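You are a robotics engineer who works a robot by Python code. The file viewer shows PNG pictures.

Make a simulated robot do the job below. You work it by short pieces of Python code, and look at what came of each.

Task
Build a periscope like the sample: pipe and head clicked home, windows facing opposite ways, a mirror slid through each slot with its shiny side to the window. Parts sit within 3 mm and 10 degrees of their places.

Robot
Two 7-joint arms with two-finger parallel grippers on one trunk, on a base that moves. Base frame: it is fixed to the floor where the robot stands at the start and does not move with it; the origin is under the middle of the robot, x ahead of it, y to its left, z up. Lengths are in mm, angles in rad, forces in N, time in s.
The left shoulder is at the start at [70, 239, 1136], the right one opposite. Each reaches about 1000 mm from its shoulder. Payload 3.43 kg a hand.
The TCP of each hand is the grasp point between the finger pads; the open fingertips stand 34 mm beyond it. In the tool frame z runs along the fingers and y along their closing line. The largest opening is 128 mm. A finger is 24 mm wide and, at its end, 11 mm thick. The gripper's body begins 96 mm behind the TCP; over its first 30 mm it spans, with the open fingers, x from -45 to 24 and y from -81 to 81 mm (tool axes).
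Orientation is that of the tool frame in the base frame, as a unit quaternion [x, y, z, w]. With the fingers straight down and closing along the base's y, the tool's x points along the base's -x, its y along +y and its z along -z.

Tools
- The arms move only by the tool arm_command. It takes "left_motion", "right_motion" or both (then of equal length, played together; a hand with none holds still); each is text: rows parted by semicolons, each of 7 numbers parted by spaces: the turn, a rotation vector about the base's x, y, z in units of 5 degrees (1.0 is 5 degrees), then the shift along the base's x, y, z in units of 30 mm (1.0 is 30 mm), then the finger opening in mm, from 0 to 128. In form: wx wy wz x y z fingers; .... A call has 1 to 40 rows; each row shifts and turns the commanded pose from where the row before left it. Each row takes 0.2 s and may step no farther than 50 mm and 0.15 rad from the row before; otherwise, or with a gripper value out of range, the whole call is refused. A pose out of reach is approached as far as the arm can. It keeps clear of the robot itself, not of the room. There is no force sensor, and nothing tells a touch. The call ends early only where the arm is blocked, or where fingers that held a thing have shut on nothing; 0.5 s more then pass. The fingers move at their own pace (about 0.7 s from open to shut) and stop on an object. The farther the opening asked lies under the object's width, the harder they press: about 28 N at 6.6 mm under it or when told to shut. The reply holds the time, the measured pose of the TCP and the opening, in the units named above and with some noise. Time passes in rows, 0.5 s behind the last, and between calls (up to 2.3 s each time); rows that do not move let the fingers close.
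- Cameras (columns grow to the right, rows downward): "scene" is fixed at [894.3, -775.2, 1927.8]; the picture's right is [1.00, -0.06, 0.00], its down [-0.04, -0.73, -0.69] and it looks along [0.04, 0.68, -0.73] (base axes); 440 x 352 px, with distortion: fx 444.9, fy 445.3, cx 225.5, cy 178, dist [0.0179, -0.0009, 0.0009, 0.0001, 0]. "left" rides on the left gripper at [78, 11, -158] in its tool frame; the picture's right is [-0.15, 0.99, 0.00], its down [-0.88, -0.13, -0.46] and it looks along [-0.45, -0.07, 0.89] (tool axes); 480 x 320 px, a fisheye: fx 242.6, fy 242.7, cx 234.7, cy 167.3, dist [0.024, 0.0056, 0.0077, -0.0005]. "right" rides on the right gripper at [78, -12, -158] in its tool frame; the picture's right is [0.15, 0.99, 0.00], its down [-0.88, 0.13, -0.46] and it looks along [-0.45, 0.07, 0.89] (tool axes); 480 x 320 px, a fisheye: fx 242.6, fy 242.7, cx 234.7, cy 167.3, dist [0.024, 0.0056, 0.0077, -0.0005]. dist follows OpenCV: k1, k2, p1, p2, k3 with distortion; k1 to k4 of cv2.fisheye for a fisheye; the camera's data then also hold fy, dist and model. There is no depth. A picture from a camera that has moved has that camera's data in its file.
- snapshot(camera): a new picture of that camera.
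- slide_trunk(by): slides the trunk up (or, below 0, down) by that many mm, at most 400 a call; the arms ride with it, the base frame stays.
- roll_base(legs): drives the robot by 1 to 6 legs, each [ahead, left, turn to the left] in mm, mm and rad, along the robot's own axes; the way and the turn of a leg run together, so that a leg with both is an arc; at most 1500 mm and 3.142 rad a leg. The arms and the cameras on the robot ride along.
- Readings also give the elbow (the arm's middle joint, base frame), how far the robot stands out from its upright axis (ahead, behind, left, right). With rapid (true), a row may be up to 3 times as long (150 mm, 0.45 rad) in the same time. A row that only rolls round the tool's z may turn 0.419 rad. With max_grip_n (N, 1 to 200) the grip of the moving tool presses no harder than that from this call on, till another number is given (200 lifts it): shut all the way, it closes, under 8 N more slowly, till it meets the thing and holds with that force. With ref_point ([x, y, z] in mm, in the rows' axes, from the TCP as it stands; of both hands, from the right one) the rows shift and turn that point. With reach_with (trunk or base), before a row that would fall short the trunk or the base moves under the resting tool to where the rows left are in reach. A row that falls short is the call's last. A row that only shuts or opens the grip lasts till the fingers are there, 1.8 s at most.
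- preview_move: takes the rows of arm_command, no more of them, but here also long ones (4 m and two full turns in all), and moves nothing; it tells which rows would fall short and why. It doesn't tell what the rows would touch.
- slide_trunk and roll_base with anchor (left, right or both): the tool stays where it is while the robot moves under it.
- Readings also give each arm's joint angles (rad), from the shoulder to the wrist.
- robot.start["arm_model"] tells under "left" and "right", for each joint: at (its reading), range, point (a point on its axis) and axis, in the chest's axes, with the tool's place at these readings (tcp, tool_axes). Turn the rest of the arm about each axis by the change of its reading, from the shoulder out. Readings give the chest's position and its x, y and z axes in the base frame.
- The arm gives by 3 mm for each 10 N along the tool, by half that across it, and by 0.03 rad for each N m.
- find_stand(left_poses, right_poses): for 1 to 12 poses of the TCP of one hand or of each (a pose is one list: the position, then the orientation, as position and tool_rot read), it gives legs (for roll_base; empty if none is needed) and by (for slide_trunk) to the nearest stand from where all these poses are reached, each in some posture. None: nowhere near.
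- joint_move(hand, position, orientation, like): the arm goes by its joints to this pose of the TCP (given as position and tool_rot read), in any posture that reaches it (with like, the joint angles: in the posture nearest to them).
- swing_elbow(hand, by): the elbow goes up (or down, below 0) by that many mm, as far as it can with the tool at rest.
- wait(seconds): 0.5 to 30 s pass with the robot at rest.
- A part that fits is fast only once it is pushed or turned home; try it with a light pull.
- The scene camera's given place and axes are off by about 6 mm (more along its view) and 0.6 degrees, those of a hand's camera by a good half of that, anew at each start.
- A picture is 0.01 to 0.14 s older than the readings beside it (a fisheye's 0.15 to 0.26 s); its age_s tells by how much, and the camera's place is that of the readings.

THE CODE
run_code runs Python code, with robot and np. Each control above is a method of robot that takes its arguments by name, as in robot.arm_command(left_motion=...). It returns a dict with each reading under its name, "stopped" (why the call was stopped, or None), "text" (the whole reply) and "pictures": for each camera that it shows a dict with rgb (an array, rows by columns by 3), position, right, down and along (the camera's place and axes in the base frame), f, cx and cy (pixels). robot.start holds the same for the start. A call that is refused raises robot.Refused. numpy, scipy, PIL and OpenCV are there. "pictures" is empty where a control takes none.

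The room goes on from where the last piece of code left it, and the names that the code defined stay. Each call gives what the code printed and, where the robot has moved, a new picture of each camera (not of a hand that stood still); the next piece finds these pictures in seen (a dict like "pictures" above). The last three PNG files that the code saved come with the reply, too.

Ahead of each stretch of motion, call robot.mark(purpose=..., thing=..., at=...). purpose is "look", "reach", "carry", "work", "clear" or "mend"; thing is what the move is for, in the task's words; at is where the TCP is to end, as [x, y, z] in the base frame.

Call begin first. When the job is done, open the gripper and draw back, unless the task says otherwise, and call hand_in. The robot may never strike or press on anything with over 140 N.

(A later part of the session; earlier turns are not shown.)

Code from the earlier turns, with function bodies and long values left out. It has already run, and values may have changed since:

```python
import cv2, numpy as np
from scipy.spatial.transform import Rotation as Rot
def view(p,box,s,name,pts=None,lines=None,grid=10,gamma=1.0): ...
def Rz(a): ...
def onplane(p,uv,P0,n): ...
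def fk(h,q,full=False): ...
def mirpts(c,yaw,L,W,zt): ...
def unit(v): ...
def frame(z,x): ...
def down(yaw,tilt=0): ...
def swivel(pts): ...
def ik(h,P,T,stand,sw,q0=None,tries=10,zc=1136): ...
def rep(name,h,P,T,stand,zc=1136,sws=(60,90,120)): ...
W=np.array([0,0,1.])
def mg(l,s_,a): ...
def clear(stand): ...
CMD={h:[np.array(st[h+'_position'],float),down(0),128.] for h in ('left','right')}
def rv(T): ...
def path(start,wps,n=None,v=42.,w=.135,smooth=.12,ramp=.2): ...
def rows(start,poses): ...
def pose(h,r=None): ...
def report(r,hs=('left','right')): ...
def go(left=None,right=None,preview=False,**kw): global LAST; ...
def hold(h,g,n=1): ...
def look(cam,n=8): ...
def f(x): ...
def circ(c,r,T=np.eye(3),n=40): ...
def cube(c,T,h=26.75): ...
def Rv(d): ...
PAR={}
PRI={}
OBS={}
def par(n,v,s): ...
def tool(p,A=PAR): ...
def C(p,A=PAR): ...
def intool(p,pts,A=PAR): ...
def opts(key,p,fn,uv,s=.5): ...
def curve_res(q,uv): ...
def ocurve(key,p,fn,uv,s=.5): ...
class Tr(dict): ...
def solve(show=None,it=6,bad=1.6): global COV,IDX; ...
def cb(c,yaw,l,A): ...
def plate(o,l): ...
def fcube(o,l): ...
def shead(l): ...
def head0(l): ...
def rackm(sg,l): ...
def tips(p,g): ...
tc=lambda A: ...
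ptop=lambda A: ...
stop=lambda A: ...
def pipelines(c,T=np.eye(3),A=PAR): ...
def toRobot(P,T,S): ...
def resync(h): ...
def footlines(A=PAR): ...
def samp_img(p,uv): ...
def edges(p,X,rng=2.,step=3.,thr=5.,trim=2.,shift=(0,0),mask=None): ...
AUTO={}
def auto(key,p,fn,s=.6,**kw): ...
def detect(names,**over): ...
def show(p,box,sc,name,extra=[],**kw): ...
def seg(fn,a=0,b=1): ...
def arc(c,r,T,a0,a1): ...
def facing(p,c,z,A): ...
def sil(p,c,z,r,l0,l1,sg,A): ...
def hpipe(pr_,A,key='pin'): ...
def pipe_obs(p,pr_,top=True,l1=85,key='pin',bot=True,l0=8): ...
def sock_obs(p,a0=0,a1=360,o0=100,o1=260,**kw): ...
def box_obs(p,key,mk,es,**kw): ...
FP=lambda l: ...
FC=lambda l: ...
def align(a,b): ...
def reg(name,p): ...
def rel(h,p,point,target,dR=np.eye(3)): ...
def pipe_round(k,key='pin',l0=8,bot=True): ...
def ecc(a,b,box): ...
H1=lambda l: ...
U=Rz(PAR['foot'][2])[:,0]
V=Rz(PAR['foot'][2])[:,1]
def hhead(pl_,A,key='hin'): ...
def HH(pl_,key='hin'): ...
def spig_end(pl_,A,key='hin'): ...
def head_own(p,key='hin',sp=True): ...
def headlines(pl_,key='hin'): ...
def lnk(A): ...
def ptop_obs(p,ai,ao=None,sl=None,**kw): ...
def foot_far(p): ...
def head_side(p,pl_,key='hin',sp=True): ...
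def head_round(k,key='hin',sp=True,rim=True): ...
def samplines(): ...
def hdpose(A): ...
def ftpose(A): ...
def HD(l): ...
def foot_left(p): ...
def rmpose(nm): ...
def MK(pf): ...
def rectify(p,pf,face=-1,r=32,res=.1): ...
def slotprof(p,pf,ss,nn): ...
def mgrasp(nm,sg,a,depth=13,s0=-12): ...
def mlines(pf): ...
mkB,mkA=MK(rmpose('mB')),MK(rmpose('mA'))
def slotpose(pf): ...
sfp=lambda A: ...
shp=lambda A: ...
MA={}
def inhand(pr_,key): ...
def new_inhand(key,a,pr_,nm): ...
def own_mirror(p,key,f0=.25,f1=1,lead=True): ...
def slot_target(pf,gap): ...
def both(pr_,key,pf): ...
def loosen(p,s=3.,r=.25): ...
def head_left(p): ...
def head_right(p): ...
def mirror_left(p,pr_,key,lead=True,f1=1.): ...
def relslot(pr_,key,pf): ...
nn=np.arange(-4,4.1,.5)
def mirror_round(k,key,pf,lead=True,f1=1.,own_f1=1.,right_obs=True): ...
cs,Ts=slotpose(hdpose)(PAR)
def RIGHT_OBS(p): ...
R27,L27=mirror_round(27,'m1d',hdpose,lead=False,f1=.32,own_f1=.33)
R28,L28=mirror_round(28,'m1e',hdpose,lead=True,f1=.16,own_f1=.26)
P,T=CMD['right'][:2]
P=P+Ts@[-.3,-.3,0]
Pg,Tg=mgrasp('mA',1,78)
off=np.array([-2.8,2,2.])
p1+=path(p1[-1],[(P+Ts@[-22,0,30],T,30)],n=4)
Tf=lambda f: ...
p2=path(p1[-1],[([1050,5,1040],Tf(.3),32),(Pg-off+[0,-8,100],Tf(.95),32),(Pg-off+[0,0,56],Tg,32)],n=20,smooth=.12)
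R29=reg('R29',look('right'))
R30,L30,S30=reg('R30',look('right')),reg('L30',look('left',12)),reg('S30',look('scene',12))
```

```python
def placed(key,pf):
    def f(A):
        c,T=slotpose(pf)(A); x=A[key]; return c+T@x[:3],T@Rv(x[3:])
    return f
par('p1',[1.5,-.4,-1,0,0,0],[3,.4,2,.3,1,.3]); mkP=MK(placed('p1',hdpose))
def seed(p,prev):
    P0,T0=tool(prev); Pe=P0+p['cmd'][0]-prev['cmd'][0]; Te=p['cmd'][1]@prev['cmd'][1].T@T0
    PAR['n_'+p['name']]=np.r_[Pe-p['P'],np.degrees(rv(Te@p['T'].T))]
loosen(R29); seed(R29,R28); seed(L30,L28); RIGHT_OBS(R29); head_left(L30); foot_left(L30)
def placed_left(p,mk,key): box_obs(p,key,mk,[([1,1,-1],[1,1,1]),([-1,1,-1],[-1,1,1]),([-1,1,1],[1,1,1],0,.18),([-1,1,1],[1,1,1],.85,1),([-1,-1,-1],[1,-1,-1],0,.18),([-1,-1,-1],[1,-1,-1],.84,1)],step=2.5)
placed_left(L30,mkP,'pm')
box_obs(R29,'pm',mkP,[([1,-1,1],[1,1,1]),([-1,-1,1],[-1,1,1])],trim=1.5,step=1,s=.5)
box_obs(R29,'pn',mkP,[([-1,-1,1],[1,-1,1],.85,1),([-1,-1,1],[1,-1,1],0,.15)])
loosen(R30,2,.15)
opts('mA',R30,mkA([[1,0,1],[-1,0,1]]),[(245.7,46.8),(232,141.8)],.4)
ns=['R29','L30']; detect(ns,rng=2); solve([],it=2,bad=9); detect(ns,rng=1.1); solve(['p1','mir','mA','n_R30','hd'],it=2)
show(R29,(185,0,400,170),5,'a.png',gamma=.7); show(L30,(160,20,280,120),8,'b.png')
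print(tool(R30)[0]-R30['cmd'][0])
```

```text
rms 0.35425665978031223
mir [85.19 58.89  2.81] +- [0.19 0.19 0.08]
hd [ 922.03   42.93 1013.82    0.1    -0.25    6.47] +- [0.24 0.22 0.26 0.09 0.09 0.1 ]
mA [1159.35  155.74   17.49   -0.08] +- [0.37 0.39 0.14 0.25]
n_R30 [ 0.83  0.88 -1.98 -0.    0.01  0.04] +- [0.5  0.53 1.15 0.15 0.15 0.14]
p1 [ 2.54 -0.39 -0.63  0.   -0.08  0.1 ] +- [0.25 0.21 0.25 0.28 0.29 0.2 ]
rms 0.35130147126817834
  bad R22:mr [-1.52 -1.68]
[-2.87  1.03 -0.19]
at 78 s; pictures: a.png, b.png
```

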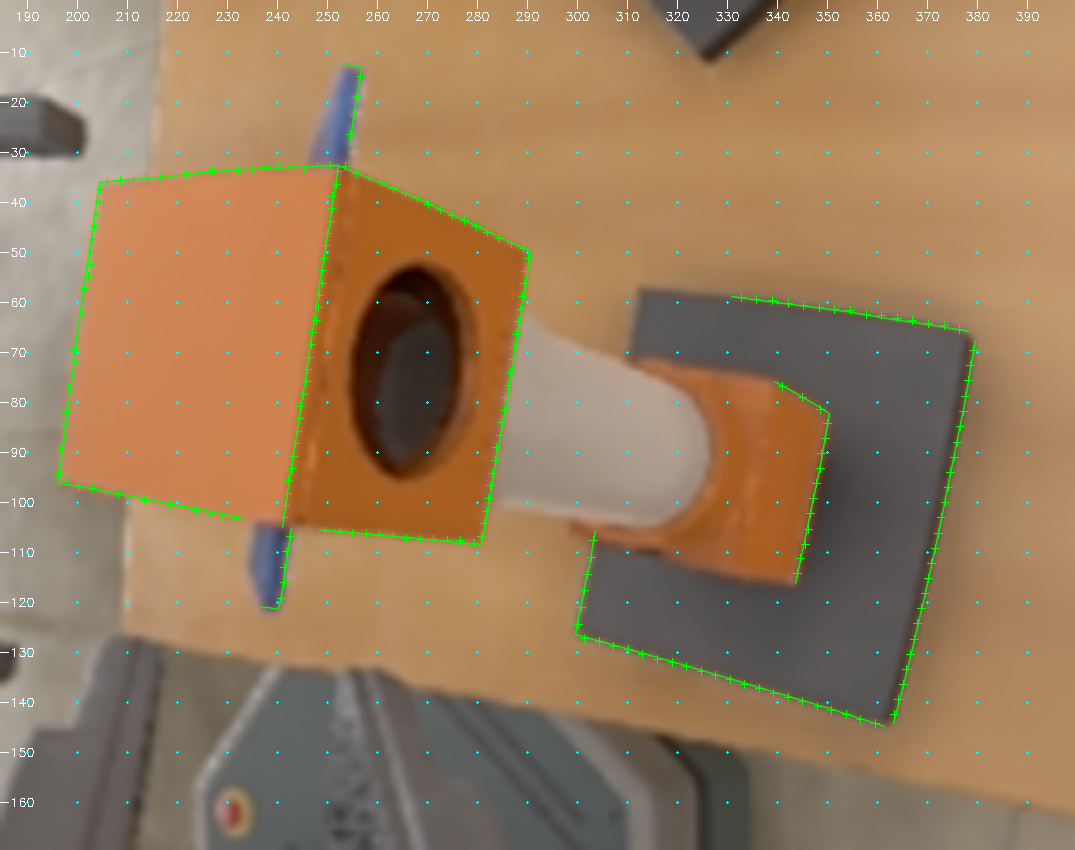

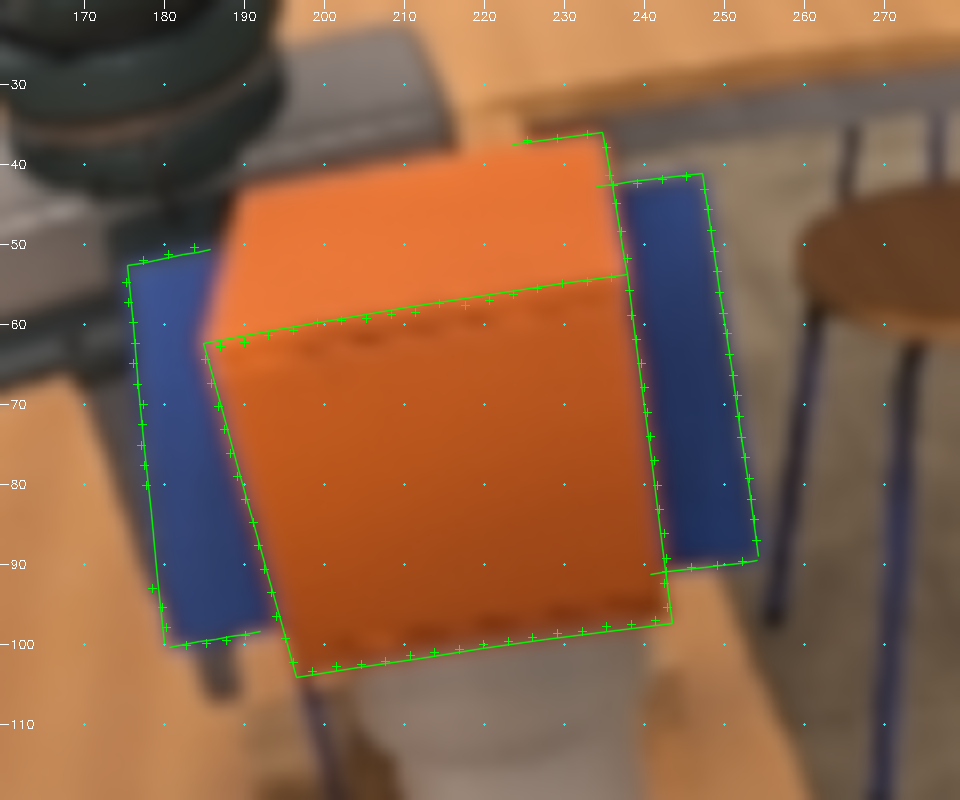

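```python
Pg,Tg=mgrasp('mA',1,78)
P,T=tool(R30); Pn,Tn=rel('right',R30,P,Pg,Tg@T.T)
robot.mark(purpose='reach',thing='mirror for the foot',at=Pg.tolist())
r=go(right=path(CMD['right'],[(Pn,Tn,20)],n=5))
R31,L31=reg('R31',look('right')),reg('L31',look('left'))
loosen(R31,2,.15); seed(R31,R30)
view(C(R31),(190,25,290,175),7,'a.png',lines=mlines(rmpose('mA')))
view(R31,(205,25,275,175),8,'b.png')
print(ecc(L30,L31,(243,45,258,95)))
```

```text
t 79.9 stopped None
right [1113.   142.   818.9] err [-3.04  1.82  3.56] rot err deg [-0.01  0.1  -0.15] gap 21.3 q [1.689, 0.593, -2.065, 1.304, -1.583, 1.192, 1.611] elb [1112.8, -190.3, 1170.7]
[-0.03 -0.02]
at 80 s; pictures: scene, right, a.png, b.png
```

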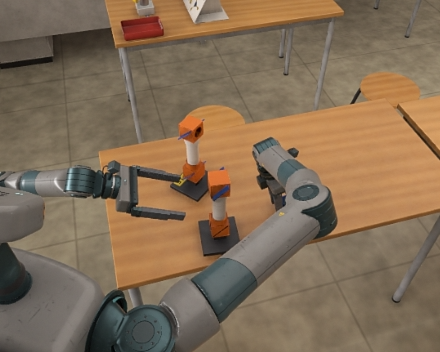

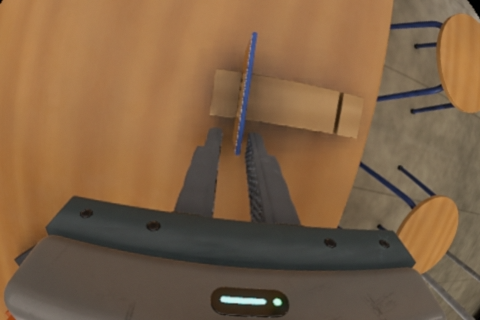

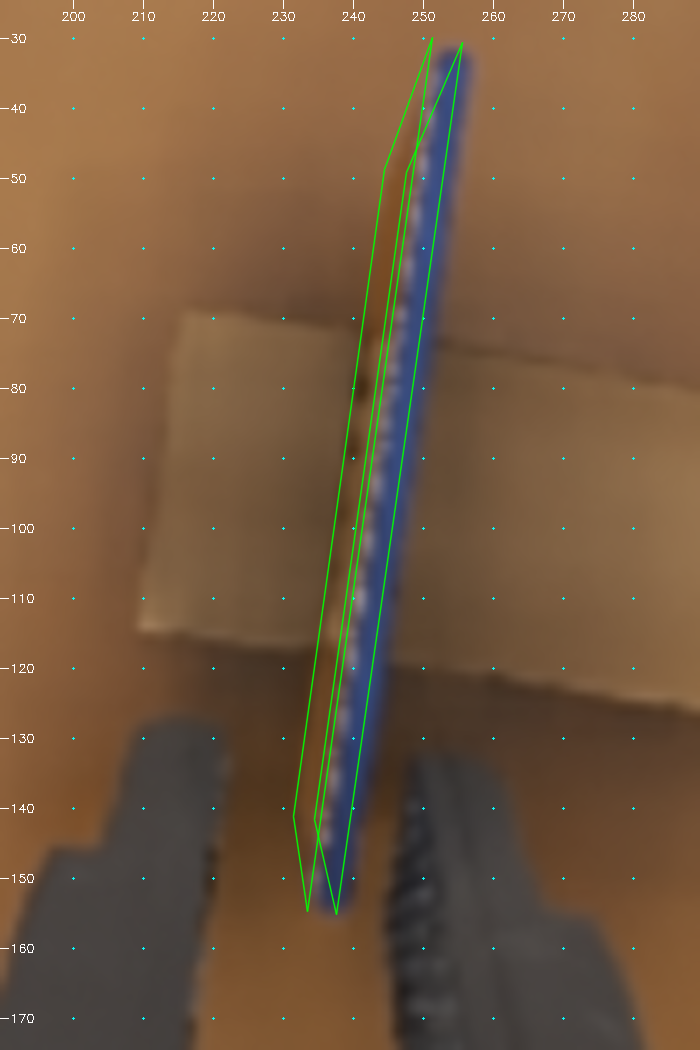

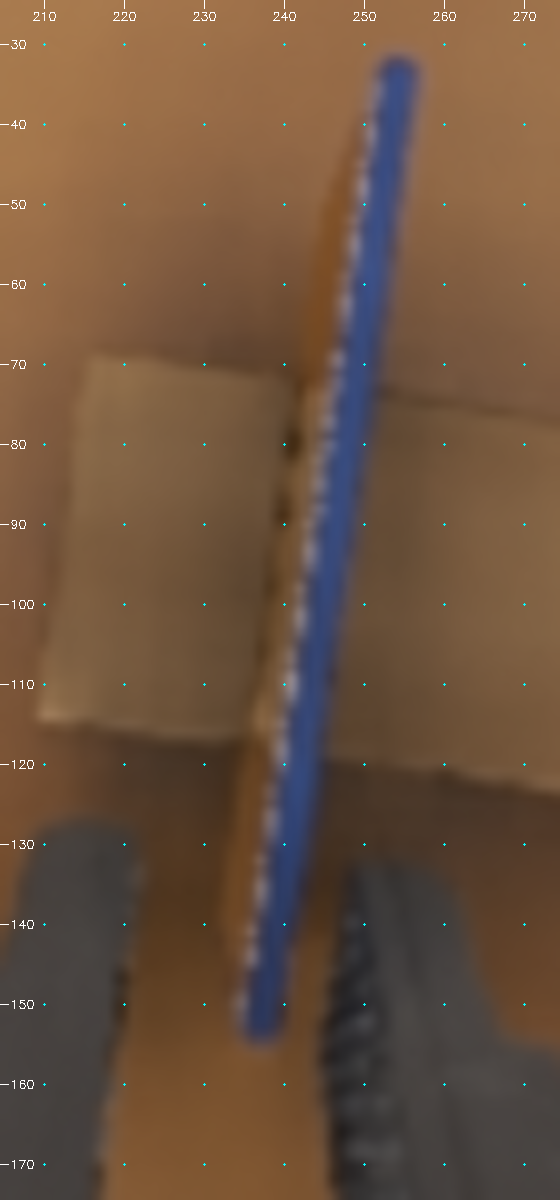

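```python
opts('mA',R31,mkA([[1,0,1],[-1,0,1]]),[(254.5,31.3),(236.9,155.3)],.4)
solve(['mA','n_R31'],it=2)
P,T=tool(R31); Pg,Tg=mgrasp('mA',1,78); need=T.T@(Pg-P); print('need (tool axes)',need,T.T@np.degrees(rv(Tg@T.T)))
assert np.abs(need).max()<3.5
P,T=CMD['right'][:2]; P=P+T@[need[0],need[1],0]
robot.mark(purpose='reach',thing='mirror for the foot',at=Pg.tolist())
r=go(right=[(P,T,16),(P,T,13),(P,T,0),(P,T,0),(P,T,0)])
R32=reg('R32',look('right')); loosen(R32,2,.15); seed(R32,R31)
robot.mark(purpose='carry',thing='mirror for the foot',at=(Pg+[0,0,40]).tolist())
r=go(right=path(CMD['right'],[(P+[0,0,40],T,0)],n=6))
R33=reg('R33',look('right')); loosen(R33,2,.15); seed(R33,R31)
view(R32,(215,25,275,175),8,'b.png');view(R33,(215,25,275,175),8,'c.png')
```

```text
mA [1159.33  155.7    17.49   -0.08] +- [0.36 0.38 0.13 0.25]
n_R31 [-0.04  0.54 -1.84 -0.    0.01 -0.  ] +- [0.45 0.48 0.83 0.15 0.15 0.13]
rms 0.35126624448170146
need (tool axes) [-0.57  1.04  1.04] [ 0.2  -0.18 -0.06]
t 81.3 stopped None
right [1112.4  140.1  817.4] err [-3.43  1.07  2.17] rot err deg [-0.01  0.1  -0.15] gap 2.4 q [1.689, 0.597, -2.065, 1.307, -1.583, 1.192, 1.611] elb [1110.6, -191.5, 1168.9]
t 82.9 stopped None
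right [1112.9  140.3  855.7] err [-2.93  1.27  0.47] rot err deg [-0.12  0.2  -0.27] gap 2.4 q [1.744, 0.609, -2.044, 1.328, -1.559, 1.248, 1.599] elb [1115.7, -194.9, 1190.0]
at 83 s; pictures: scene, right, b.png, c.png
```

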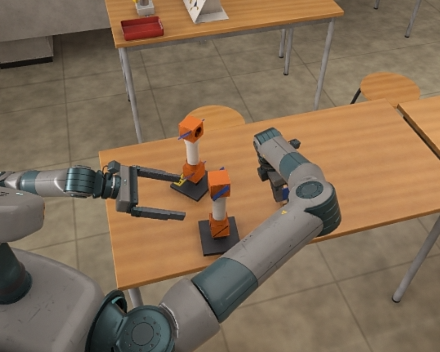

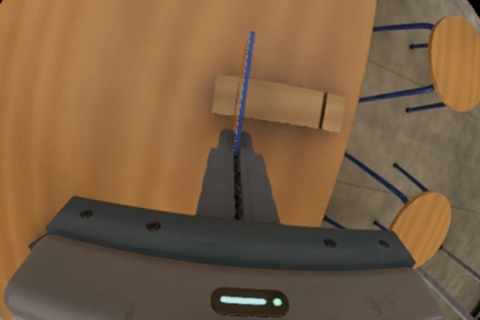

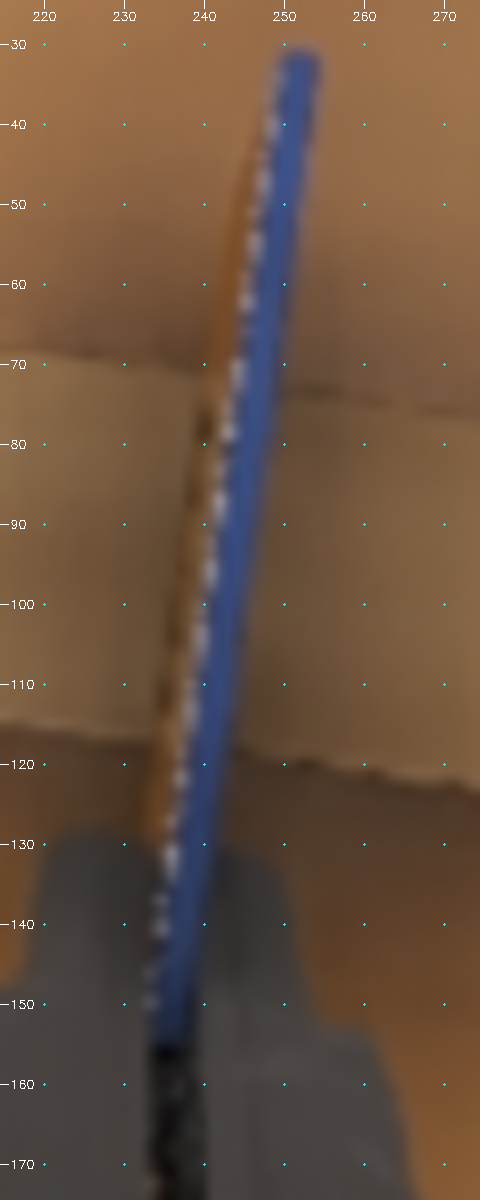

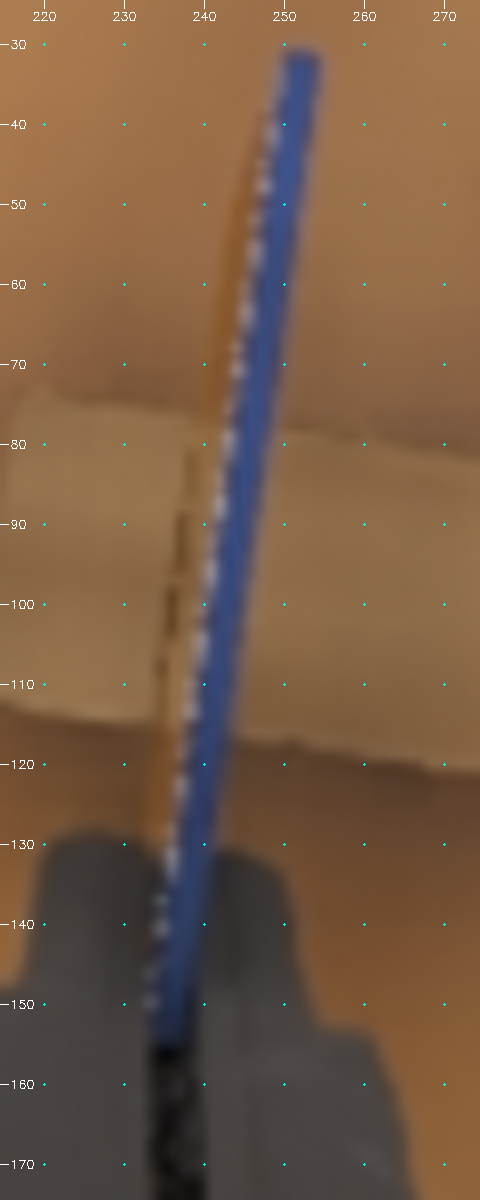

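```python
new_inhand('m2',78,R32,'mA'); PRI['m2']=(PRI['m2'][0],np.array([3,.6,3,.3,1,.7]))
OBS['gripm2']=lambda A:np.array([(A['m2'][1]-np.radians(A['m2'][5])*36+np.radians(A['m2'][3])*15)/.15])
OBS['still32']=lambda A:np.array([(tool(R32,A)[0][2]-tool(R31,A)[0][2]+.1)/.5])
for p in (R32,R33):
    mk=MK(inhand(p,'m2')); opts('mc',p,mk([[1,0,1],[-1,0,1]]),[(252.3,30.5),(235.4,155.5)],.35)
    box_obs(p,'m',mk,[([-1,-1,1],[1,-1,1],.25,1),([-1,1,-1],[1,1,-1],.75,1),([-1,1,-1],[1,1,-1],.13,.27)])
solve([],it=2); detect(['R32','R33'],rng=1.3); solve(['m2'],it=2)
show(R33,(200,25,300,175),6,'c.png')
cm,Tm=inhand(R33,'m2')(PAR); ct,Tt=slot_target(ftpose,13)
Pn,Tn=rel('right',R33,cm,ct,Tt@Tm.T); Pn=Pn-(np.array([-1.4,1,3.])-(tool(R33)[0]-R33['cmd'][0])); print(Pn,'shiny normal',-Tn[:,1])
T0=CMD['right'][1]; Tf=lambda f:Rot.from_rotvec(f*rv(Tn@T0.T)).as_matrix()@T0
pr=path(CMD['right'],[([1085,0,878],Tf(.5),0),(Pn-V*18+U*45+W*12,Tf(.97),0),(Pn-V*10,Tn,0),(Pn,Tn,0)],n=22,smooth=.08)
Mloc=(MK(inhand(R33,'m2'))([[1,0,1],[1,0,-1],[1,0,0],[-1,0,-1]])(PAR)-tool(R33)[0])@tool(R33)[1]
ch,Th=ftpose(PAR); print([round(float(np.linalg.norm(np.maximum(np.abs((P+Mloc@T.T-ch)@Th)-26.8,0),axis=1).min())) for P,T,g in pr],min((P+Mloc@T.T)[:,2].min() for P,T,g in pr))
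go(right=pr+path(pr[-1],[(Pn+V*83,Tn,0)]),preview=True)
```

```text
rms 0.35127628161216184
m2 [43.   -0.35 28.67  0.28 -0.07 -0.33] +- [0.22 0.09 0.55 0.14 0.18 0.12]
rms 0.35044303913137653
[950.95 -85.83 839.01] shiny normal [-0.7  -0.08  0.71]
[187, 183, 177, 169, 160, 152, 143, 135, 126, 118, 108, 99, 92, 88, 66, 45, 28, 25, 26, 23, 17, 14] 804.7837325549289
25 rows: every row is in reach
at 83 s; pictures: scene, c.png
```

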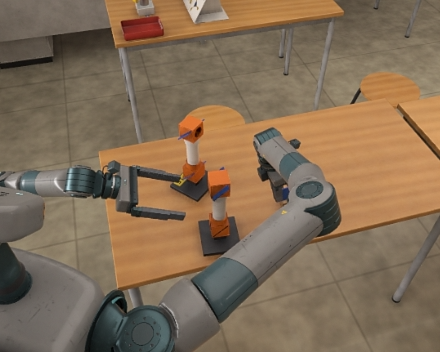

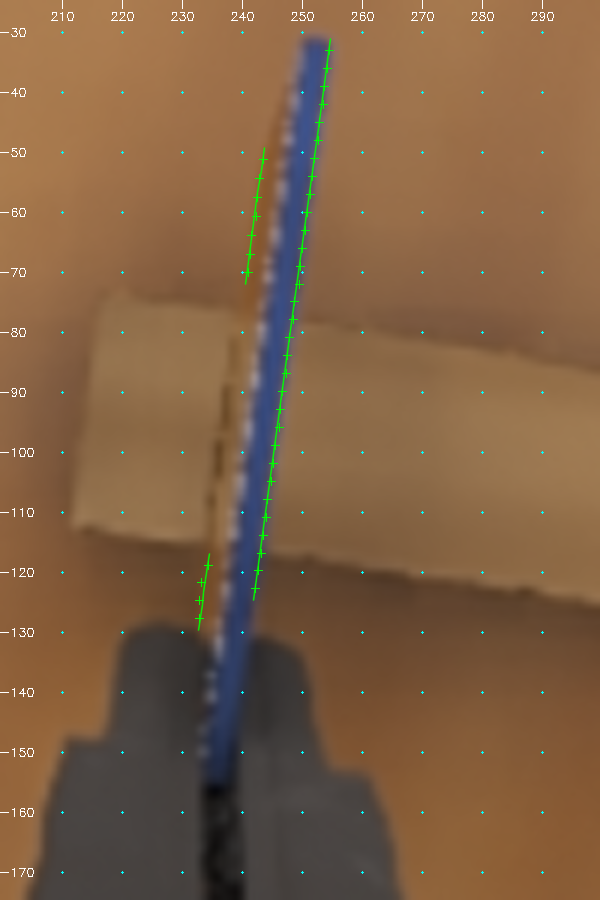

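```python
B=np.array(np.meshgrid(np.linspace(-45,24,8),np.linspace(-81,81,17),np.linspace(-150,-96,6))).reshape(3,-1).T
ch,Th=hdpose(PAR)
def bodyclear(P,T):
    X=(P+B@T.T-ch)@Th
    return round(float(min(np.linalg.norm(np.maximum(np.abs(X)-[27,43,27],0),axis=1).min(),(np.hypot(X[:,0],X[:,1])-24.5).min())))
cl=[bodyclear(P,T) for P,T,g in pr+path(pr[-1],[(Pn+V*83,Tn,0)],n=6)]; print(cl); assert min(cl)>=9
robot.mark(purpose='carry',thing='mirror for the foot',at=Pn.tolist())
r=go(right=pr)
R34,L34,S34=reg('R34',look('right',12)),reg('L34',look('left',12)),reg('S34',look('scene',12)); loosen(R34); seed(L34,L30)
view(C(R34),(165,0,325,100),7,'a.png',lines=both(R34,'m2',ftpose),gamma=.7)
view(C(L34),(195,135,335,225),8,'b.png',lines=both(R34,'m2',ftpose),gamma=.8)
view(C(S34),(195,200,275,280),12,'c.png',lines=both(R34,'m2',ftpose),gamma=.8)
```

```text
[103, 101, 96, 89, 77, 74, 72, 69, 67, 67, 74, 81, 85, 86, 88, 93, 100, 102, 100, 96, 91, 88, 81, 64, 48, 32, 19, 16]
t 87.8 stopped None
right [948.2 -86.7 839.7] err [-2.75 -0.87  0.69] rot err deg [ 0.03  0.07 -0.33] gap 2.4 q [1.47, 1.204, -1.829, 1.936, -0.894, 0.942, -0.044] elb [1201.9, -429.4, 1114.4]
at 88 s; pictures: scene, right, a.png, b.png, c.png
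```

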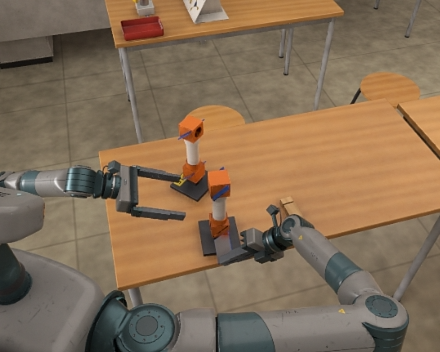

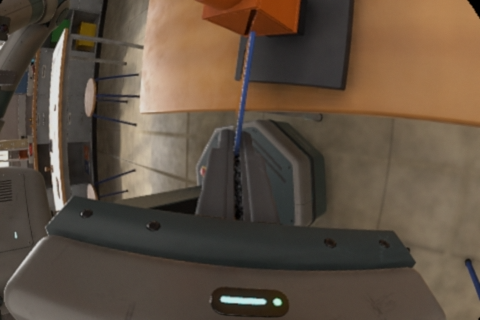

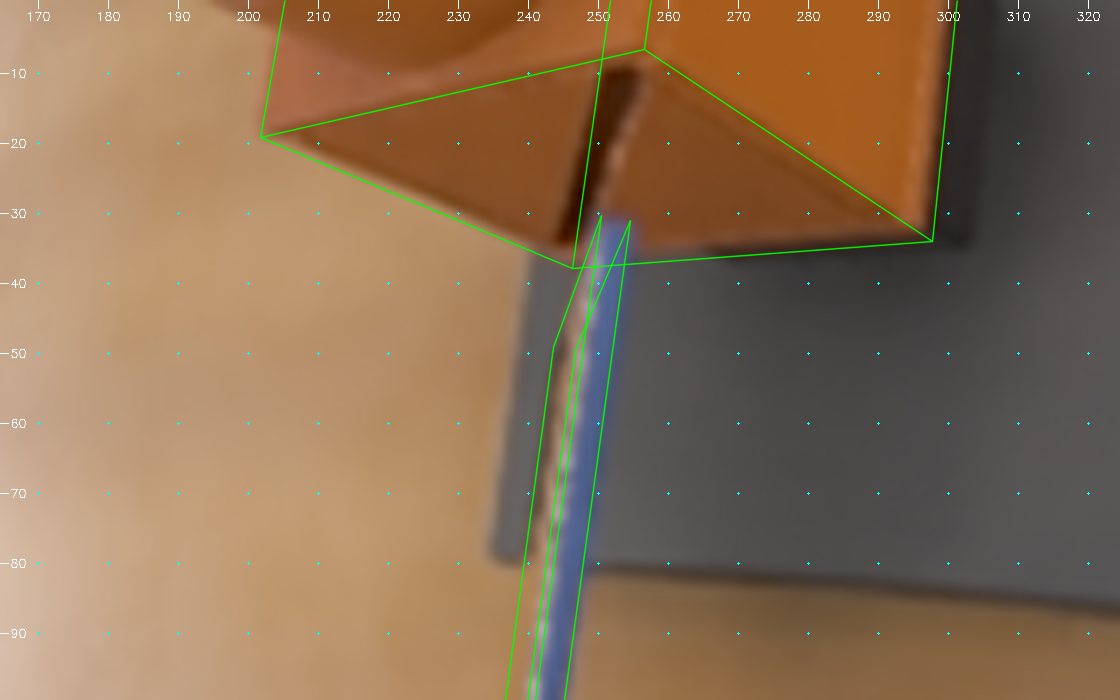

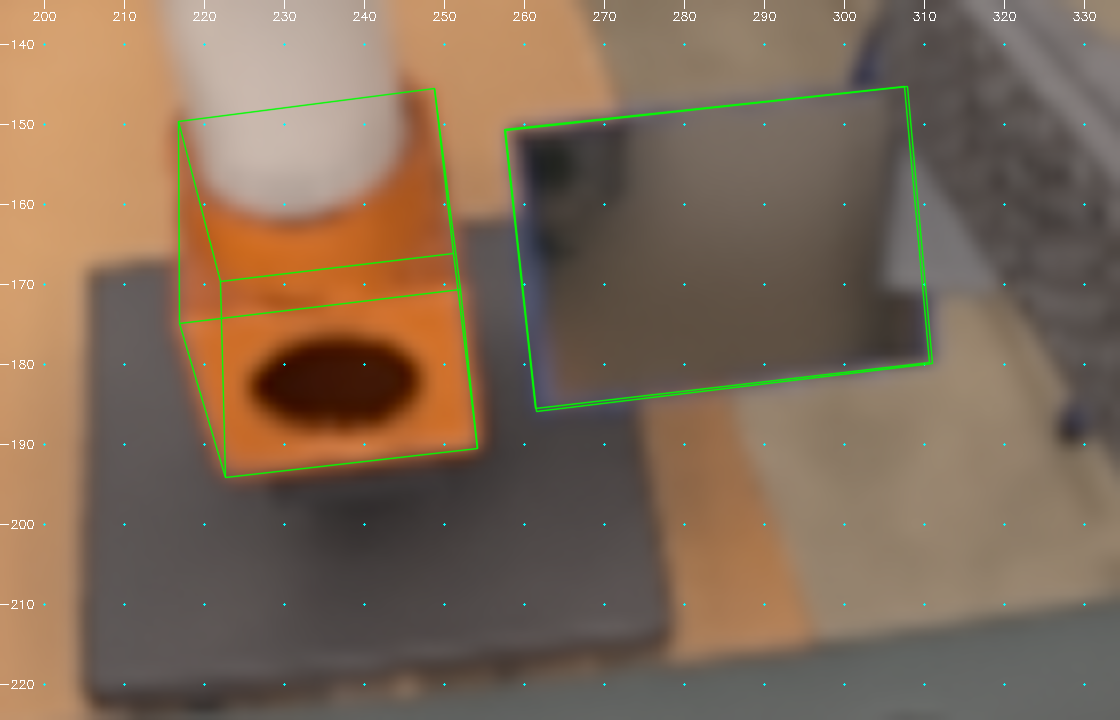

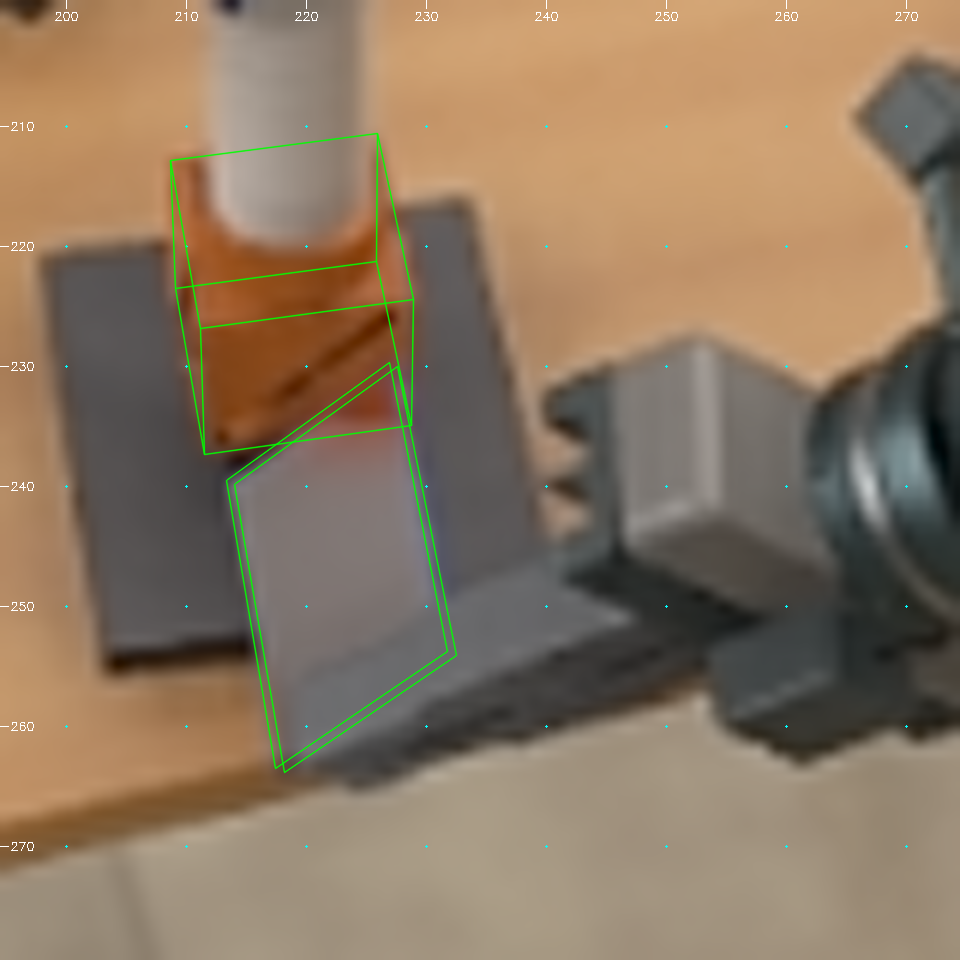

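```python
def next_key(new,old,s=(.7,.4,.5,.15,.3,.6)):
    par(new,PAR[old],s); MA[new]=MA[old]
    OBS['grip'+new]=lambda A:np.array([(A[new][1]-np.radians(A[new][5])*36+np.radians(A[new][3])*15)/.15])
def foot_right(p,front=True,back=False):
    es=[([-1,-1,1],[1,-1,1],0,.85),([1,-1,-1],[1,1,-1]),([1,-1,1],[1,-1,-1],.15,1),([1,-1,1],[1,1,1]),([-1,-1,1],[-1,1,1],0,.2)]
    if front: es+=[([-1,-1,1],[-1,-1,-1],0,.85),([-1,-1,-1],[1,-1,-1],.25,1)]
    if back: es+=[([1,1,1],[1,1,-1]),([1,1,1],[-1,1,1],0,.4)]
    box_obs(p,'fc',FC,es,trim=1.5,step=2.5)
    box_obs(p,'fp',FP,[([-1,-1,0],[1,-1,0],.2,1),([1,-1,0],[1,1,0])] if front else [([-1,-1,1],[1,-1,1],.4,1),([1,-1,0],[1,1,0])])
def m2_obs(Rp,Lp,key,lead=True,f1=1.):
    mk=MK(inhand(Rp,key))
    box_obs(Rp,'m',mk,[([-1,-1,1],[1,-1,1],.2,f1),([-1,1,-1],[1,1,-1],.15,f1)])
    if lead: box_obs(Rp,'ml',mk,[([1,-1,1],[1,1,1])],trim=1.3,step=1)
    es=[([-1,1,1],[1,1,1],.17,f1),([-1,1,-1],[1,1,-1],0,min(f1,.78)),([-1,1,-1],[-1,1,1],0,.24)]
    if lead: es.append(([1,1,-1],[1,1,1],.7,1))
    box_obs(Lp,'m',mk,es,step=2.5,trim=1.5); head_left(Lp); foot_left(Lp)
next_key('m2a','m2'); foot_right(R34); m2_obs(R34,L34,'m2a')
opts('fcc',R34,FC([[-1,-1,1],[1,-1,-1]]),[(201,18.3),(296.8,32.3)],.8); solve([],it=1,bad=9)
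ns=['R34','L34']; detect(ns,rng=2); solve([],it=2,bad=9); detect(ns,rng=1.1); solve(['m2a','foot','zf','n_R34'],it=2)
relslot(R34,'m2a',ftpose); print(nn)
for a,b in ((-25,-10),(-10,8),(8,24)): print(a,b,slotprof(R34,ftpose,np.arange(a,b,.5),nn).mean(0).round())
show(R34,(185,0,365,135),6,'a.png',gamma=.7); show(L34,(195,135,335,225),8,'b.png')
view(R34,(230,0,280,55),18,'c.png',gamma=.6,grid=5)
```

```text
rms 0.3518078603287596
rms 0.3538973393049822
foot [921.88  43.3    6.33] +- [0.21 0.2  0.07]
zf [39.11] +- [0.28]
n_R34 [ 1.37 -0.97  0.5  -0.1  -0.06 -0.03] +- [0.47 0.33 0.46 0.16 0.2  0.17]
m2a [42.82 -0.28 29.04  0.28 -0.06 -0.36] +- [0.28 0.11 0.4  0.13 0.27 0.2 ]
rms 0.3494588067278862
  bad R22:mr [-1.54 -1.7 ]
centre (v,n,s) [-83.82  -0.89  -1.44] rot [ 0.13 -0.47 -0.02]
corners [[ -41.49   -0.98   28.35]
 [ -41.01   -0.84  -30.54]
 [-126.62   -0.95   27.66]
 [-126.15   -0.81  -31.24]]
tool-cmd [-1.57 -0.54  1.33] [-0.1   0.05 -0.36]
[-4.  -3.5 -3.  -2.5 -2.  -1.5 -1.  -0.5  0.   0.5  1.   1.5  2.   2.5  3.   3.5  4. ]
-25 -10 [63. 66. 68. 68. 62. 50. 36. 22. 15. 12. 12. 16. 28. 44. 54. 58. 60.]
-10 8 [56. 57. 60. 66. 67. 58. 41. 24. 15. 12. 12. 16. 26. 43. 55. 60. 61.]
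8 24 [56. 57. 60. 66. 66. 56. 40. 26. 19. 18. 18. 20. 29. 45. 58. 62. 61.]
at 88 s; pictures: a.png, b.png, c.png
```

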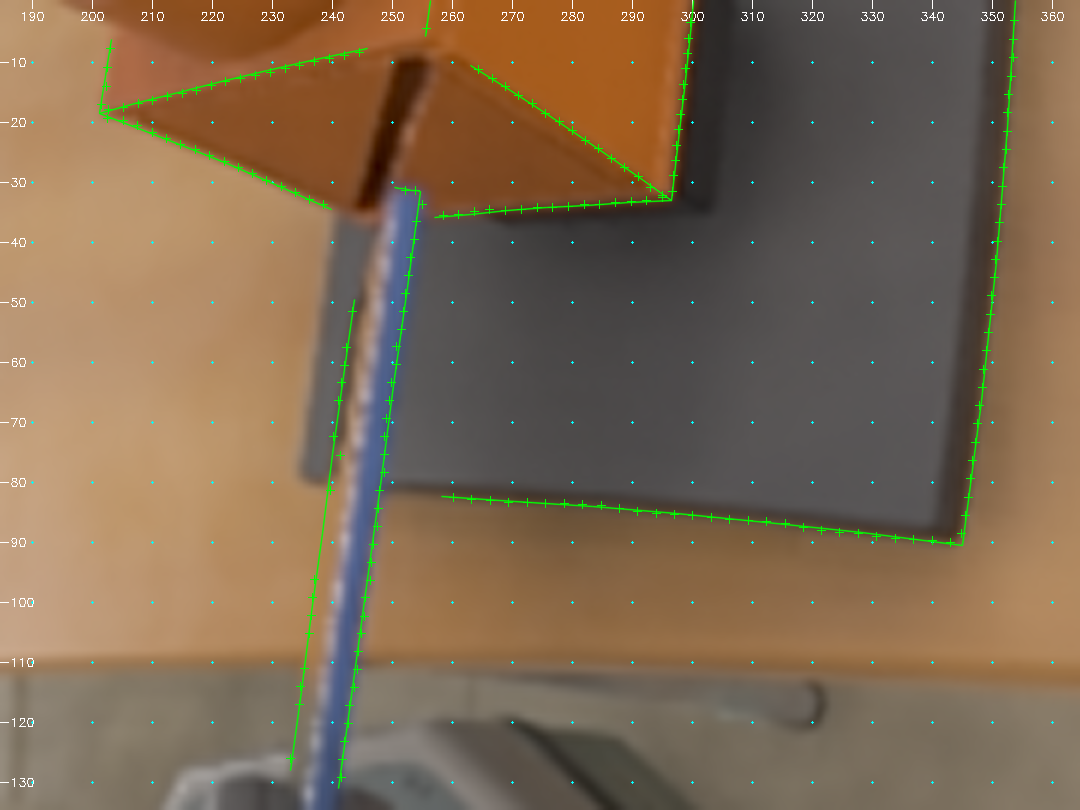

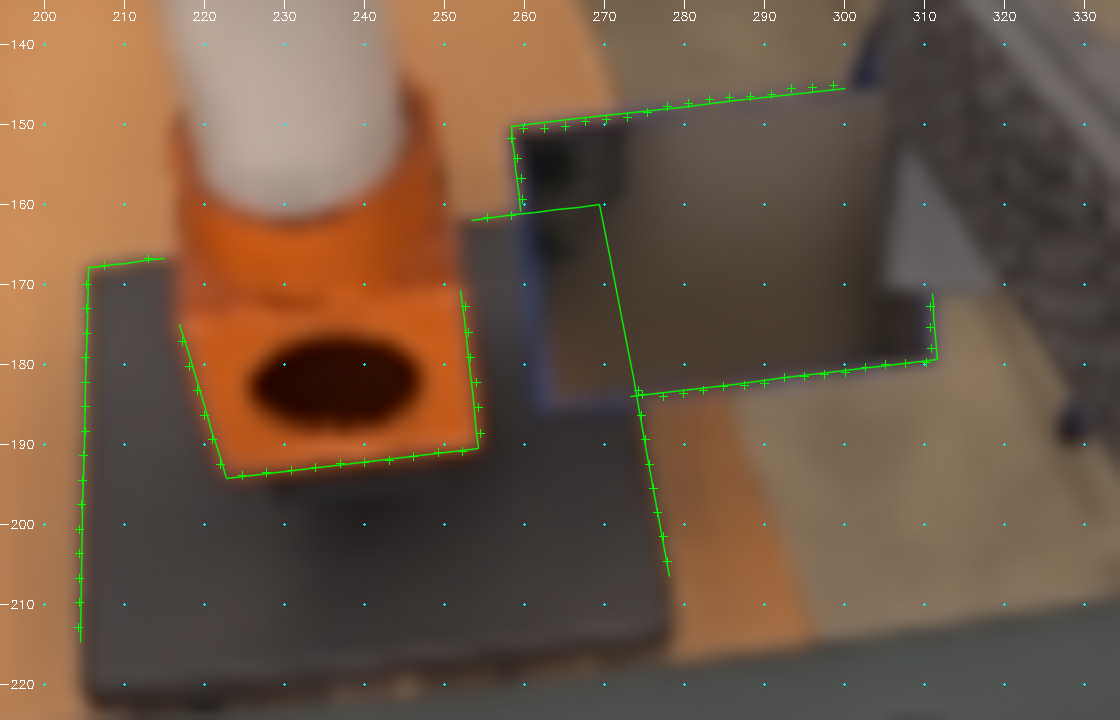

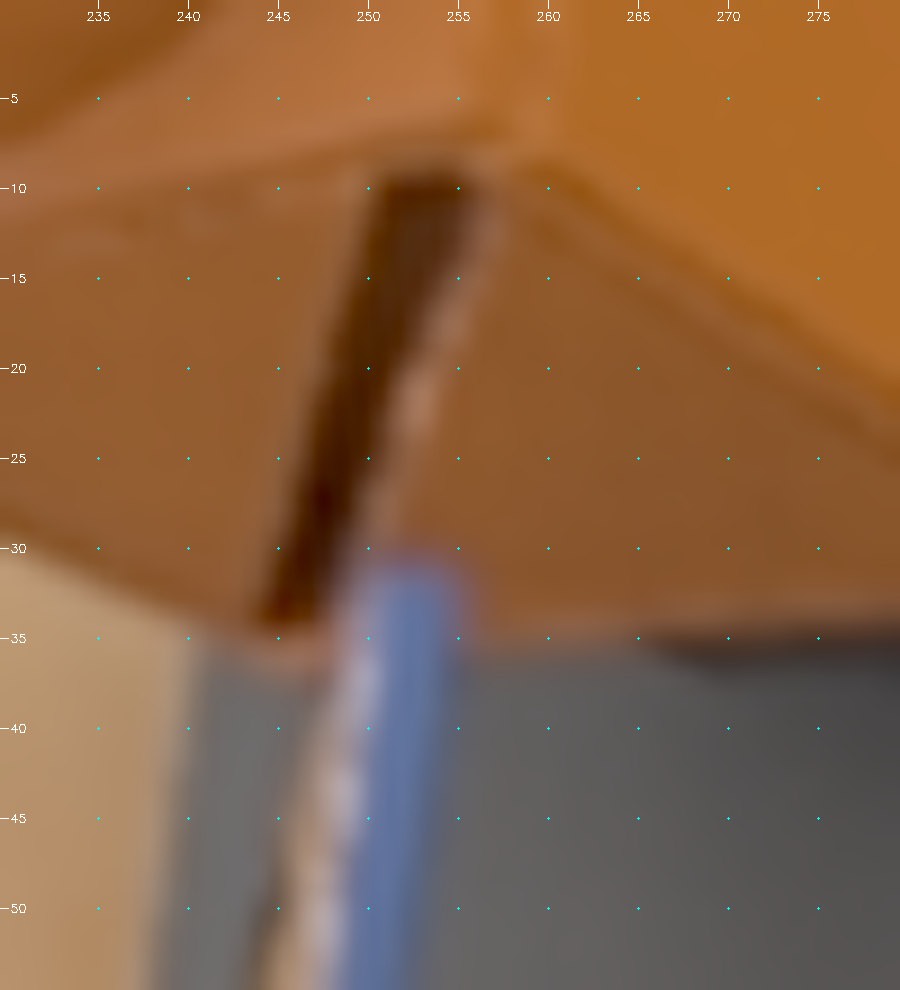

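```python
cs,Ts=slotpose(ftpose)(PAR); P,T=CMD['right'][:2]
robot.mark(purpose='carry',thing='mirror for the foot',at=(P+Ts[:,0]*11).tolist())
r=go(right=path(CMD['right'],[(P+Ts@[6,.85,1.1],T,0),(P+Ts@[11.3,.85,1.1],T,0)],n=4))
PREV=[R34,L34]
def foot_round(k,key,lead=True,f1=1.,**kw):
    Rp,Lp=reg('R%s'%k,look('right',12)),reg('L%s'%k,look('left',12)); loosen(Rp); seed(Rp,PREV[0]); seed(Lp,PREV[1])
    foot_right(Rp,**kw); m2_obs(Rp,Lp,key,lead,f1)
    for j in (1,3): del AUTO[Lp['name']+':fp%d'%j]
    ns=[Rp['name'],Lp['name']]; detect(ns,rng=2.5); solve([],it=2,bad=9); detect(ns,rng=1.1); solve([key,'foot'],it=2,bad=2)
    relslot(Rp,key,ftpose); PREV[:]=[Rp,Lp]
    show(Rp,(165,0,365,170),5,'a.png',gamma=.7); show(Lp,(195,135,335,225),7,'b.png',gamma=.7)
    return Rp,Lp
R35,L35=foot_round(35,'m2a')
view(R35,(225,5,275,60),16,'c.png',gamma=.6,grid=5)
```

```text
t 88.9 stopped None
right [947.4 -75.1 840.9] err [-2.47 -0.52  0.51] rot err deg [-0.11  0.06  0.17] gap 2.4 q [1.47, 1.178, -1.82, 1.909, -0.883, 0.955, -0.047] elb [1195.6, -418.2, 1114.1]
rms 0.3495670046993832
foot [921.88  43.27   6.33] +- [0.21 0.2  0.07]
m2a [42.82 -0.26 29.17  0.29 -0.04 -0.32] +- [0.24 0.09 0.36 0.12 0.25 0.17]
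rms 0.34856502606369827
centre (v,n,s) [-72.73   0.77  -0.71] rot [ 0.   -0.07  0.31]
corners [[ -30.23    1.     28.79]
 [ -30.16    1.    -30.12]
 [-115.3     0.54   28.7 ]
 [-115.23    0.54  -30.22]]
tool-cmd [-1.89 -0.71  1.81] [-0.12 -0.1   0.19]
at 89 s; pictures: scene, right, a.png, b.png, c.png
```

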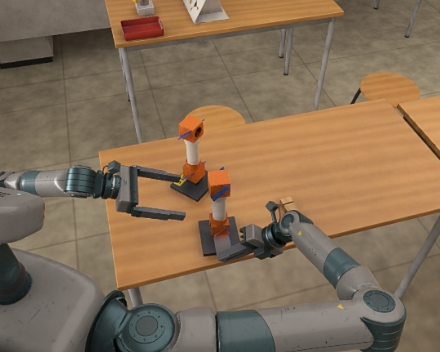

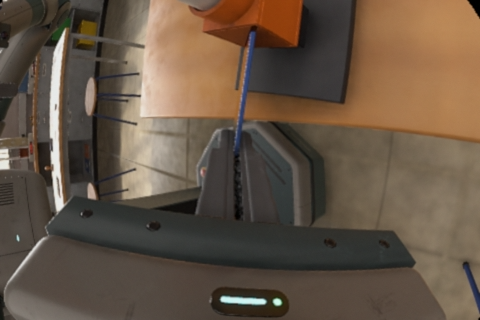

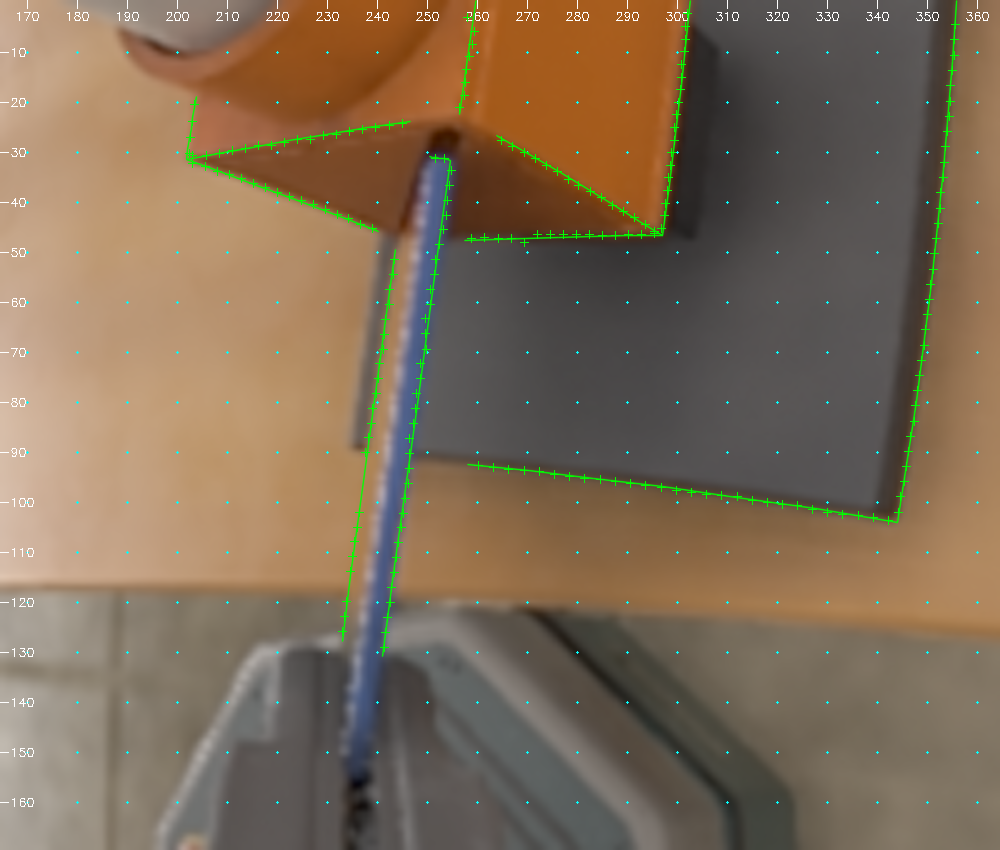

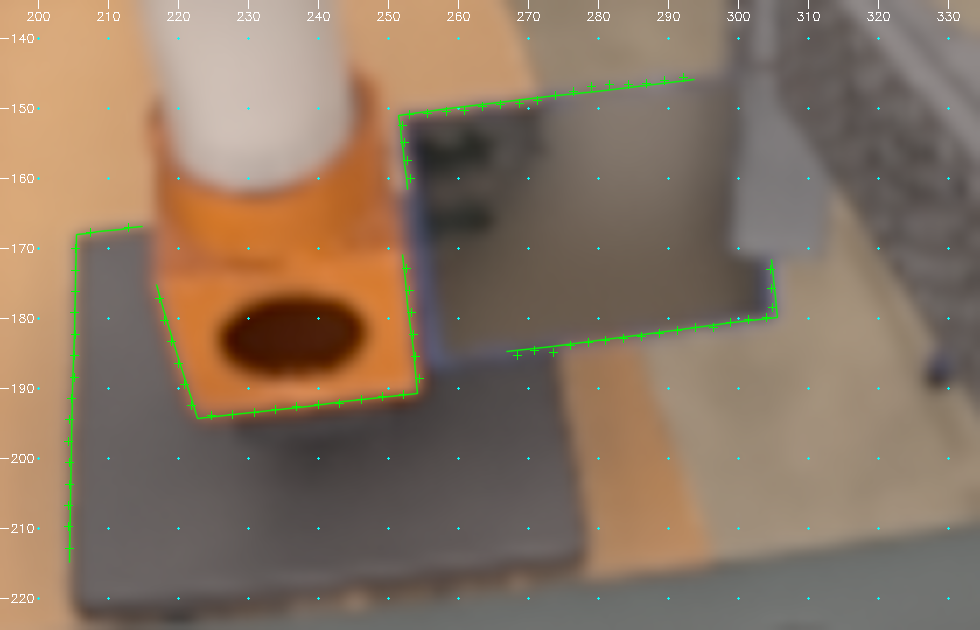

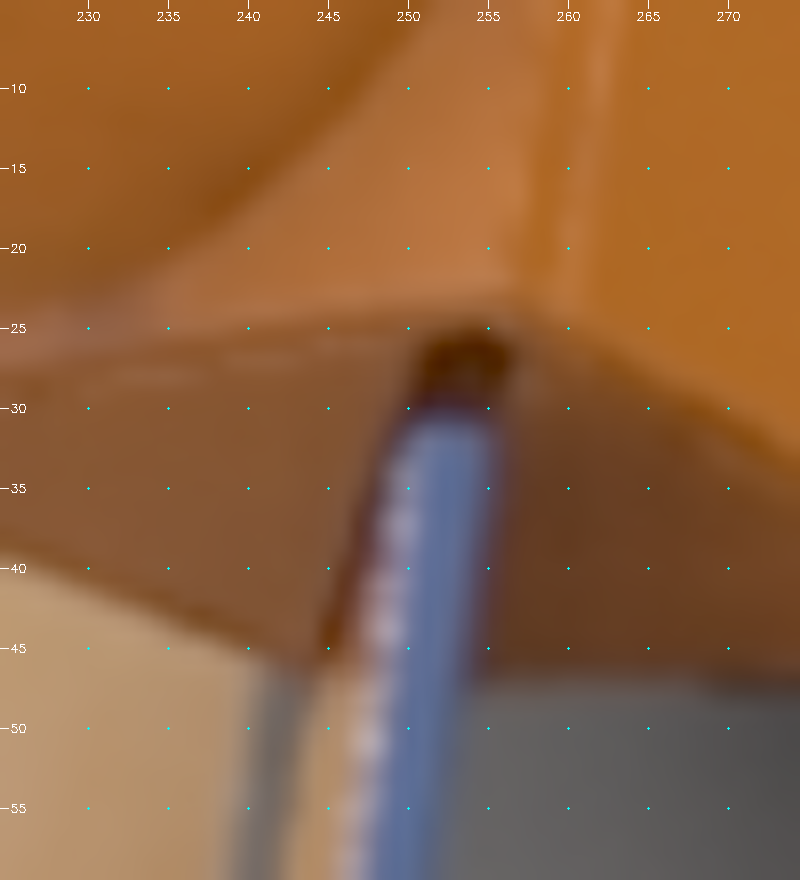

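```python
P,T=CMD['right'][:2]
r=go(right=[(P+Ts@[1,-.7,.4],T,0),(P+Ts@[2,-.9,.5],T,0)])
R36,L36=foot_round(36,'m2a')
view(R36,(225,5,275,60),16,'c.png',gamma=.6,grid=5)
```

```text
t 89.7 stopped None
right [948.6 -71.3 841.7] err [-2.04  1.19  1.59] rot err deg [-0.11  0.06  0.17] gap 2.4 q [1.47, 1.173, -1.819, 1.902, -0.881, 0.956, -0.049] elb [1201.3, -416.7, 1116.5]
rms 0.35024541475430976
foot [921.87  43.25   6.34] +- [0.21 0.19 0.07]
m2a [42.83 -0.25 29.27  0.29 -0.02 -0.29] +- [0.22 0.09 0.34 0.11 0.23 0.15]
rms 0.3478297370323216
centre (v,n,s) [-69.85   0.33   0.17] rot [-0.07 -0.12  0.26]
corners [[ -27.41    0.56   29.73]
 [ -27.29    0.49  -29.21]
 [-112.41    0.18   29.55]
 [-112.29    0.1   -29.39]]
tool-cmd [-2.04  0.1   2.5 ] [-0.1  -0.18  0.16]
at 90 s; pictures: scene, a.png, b.png, c.png
```

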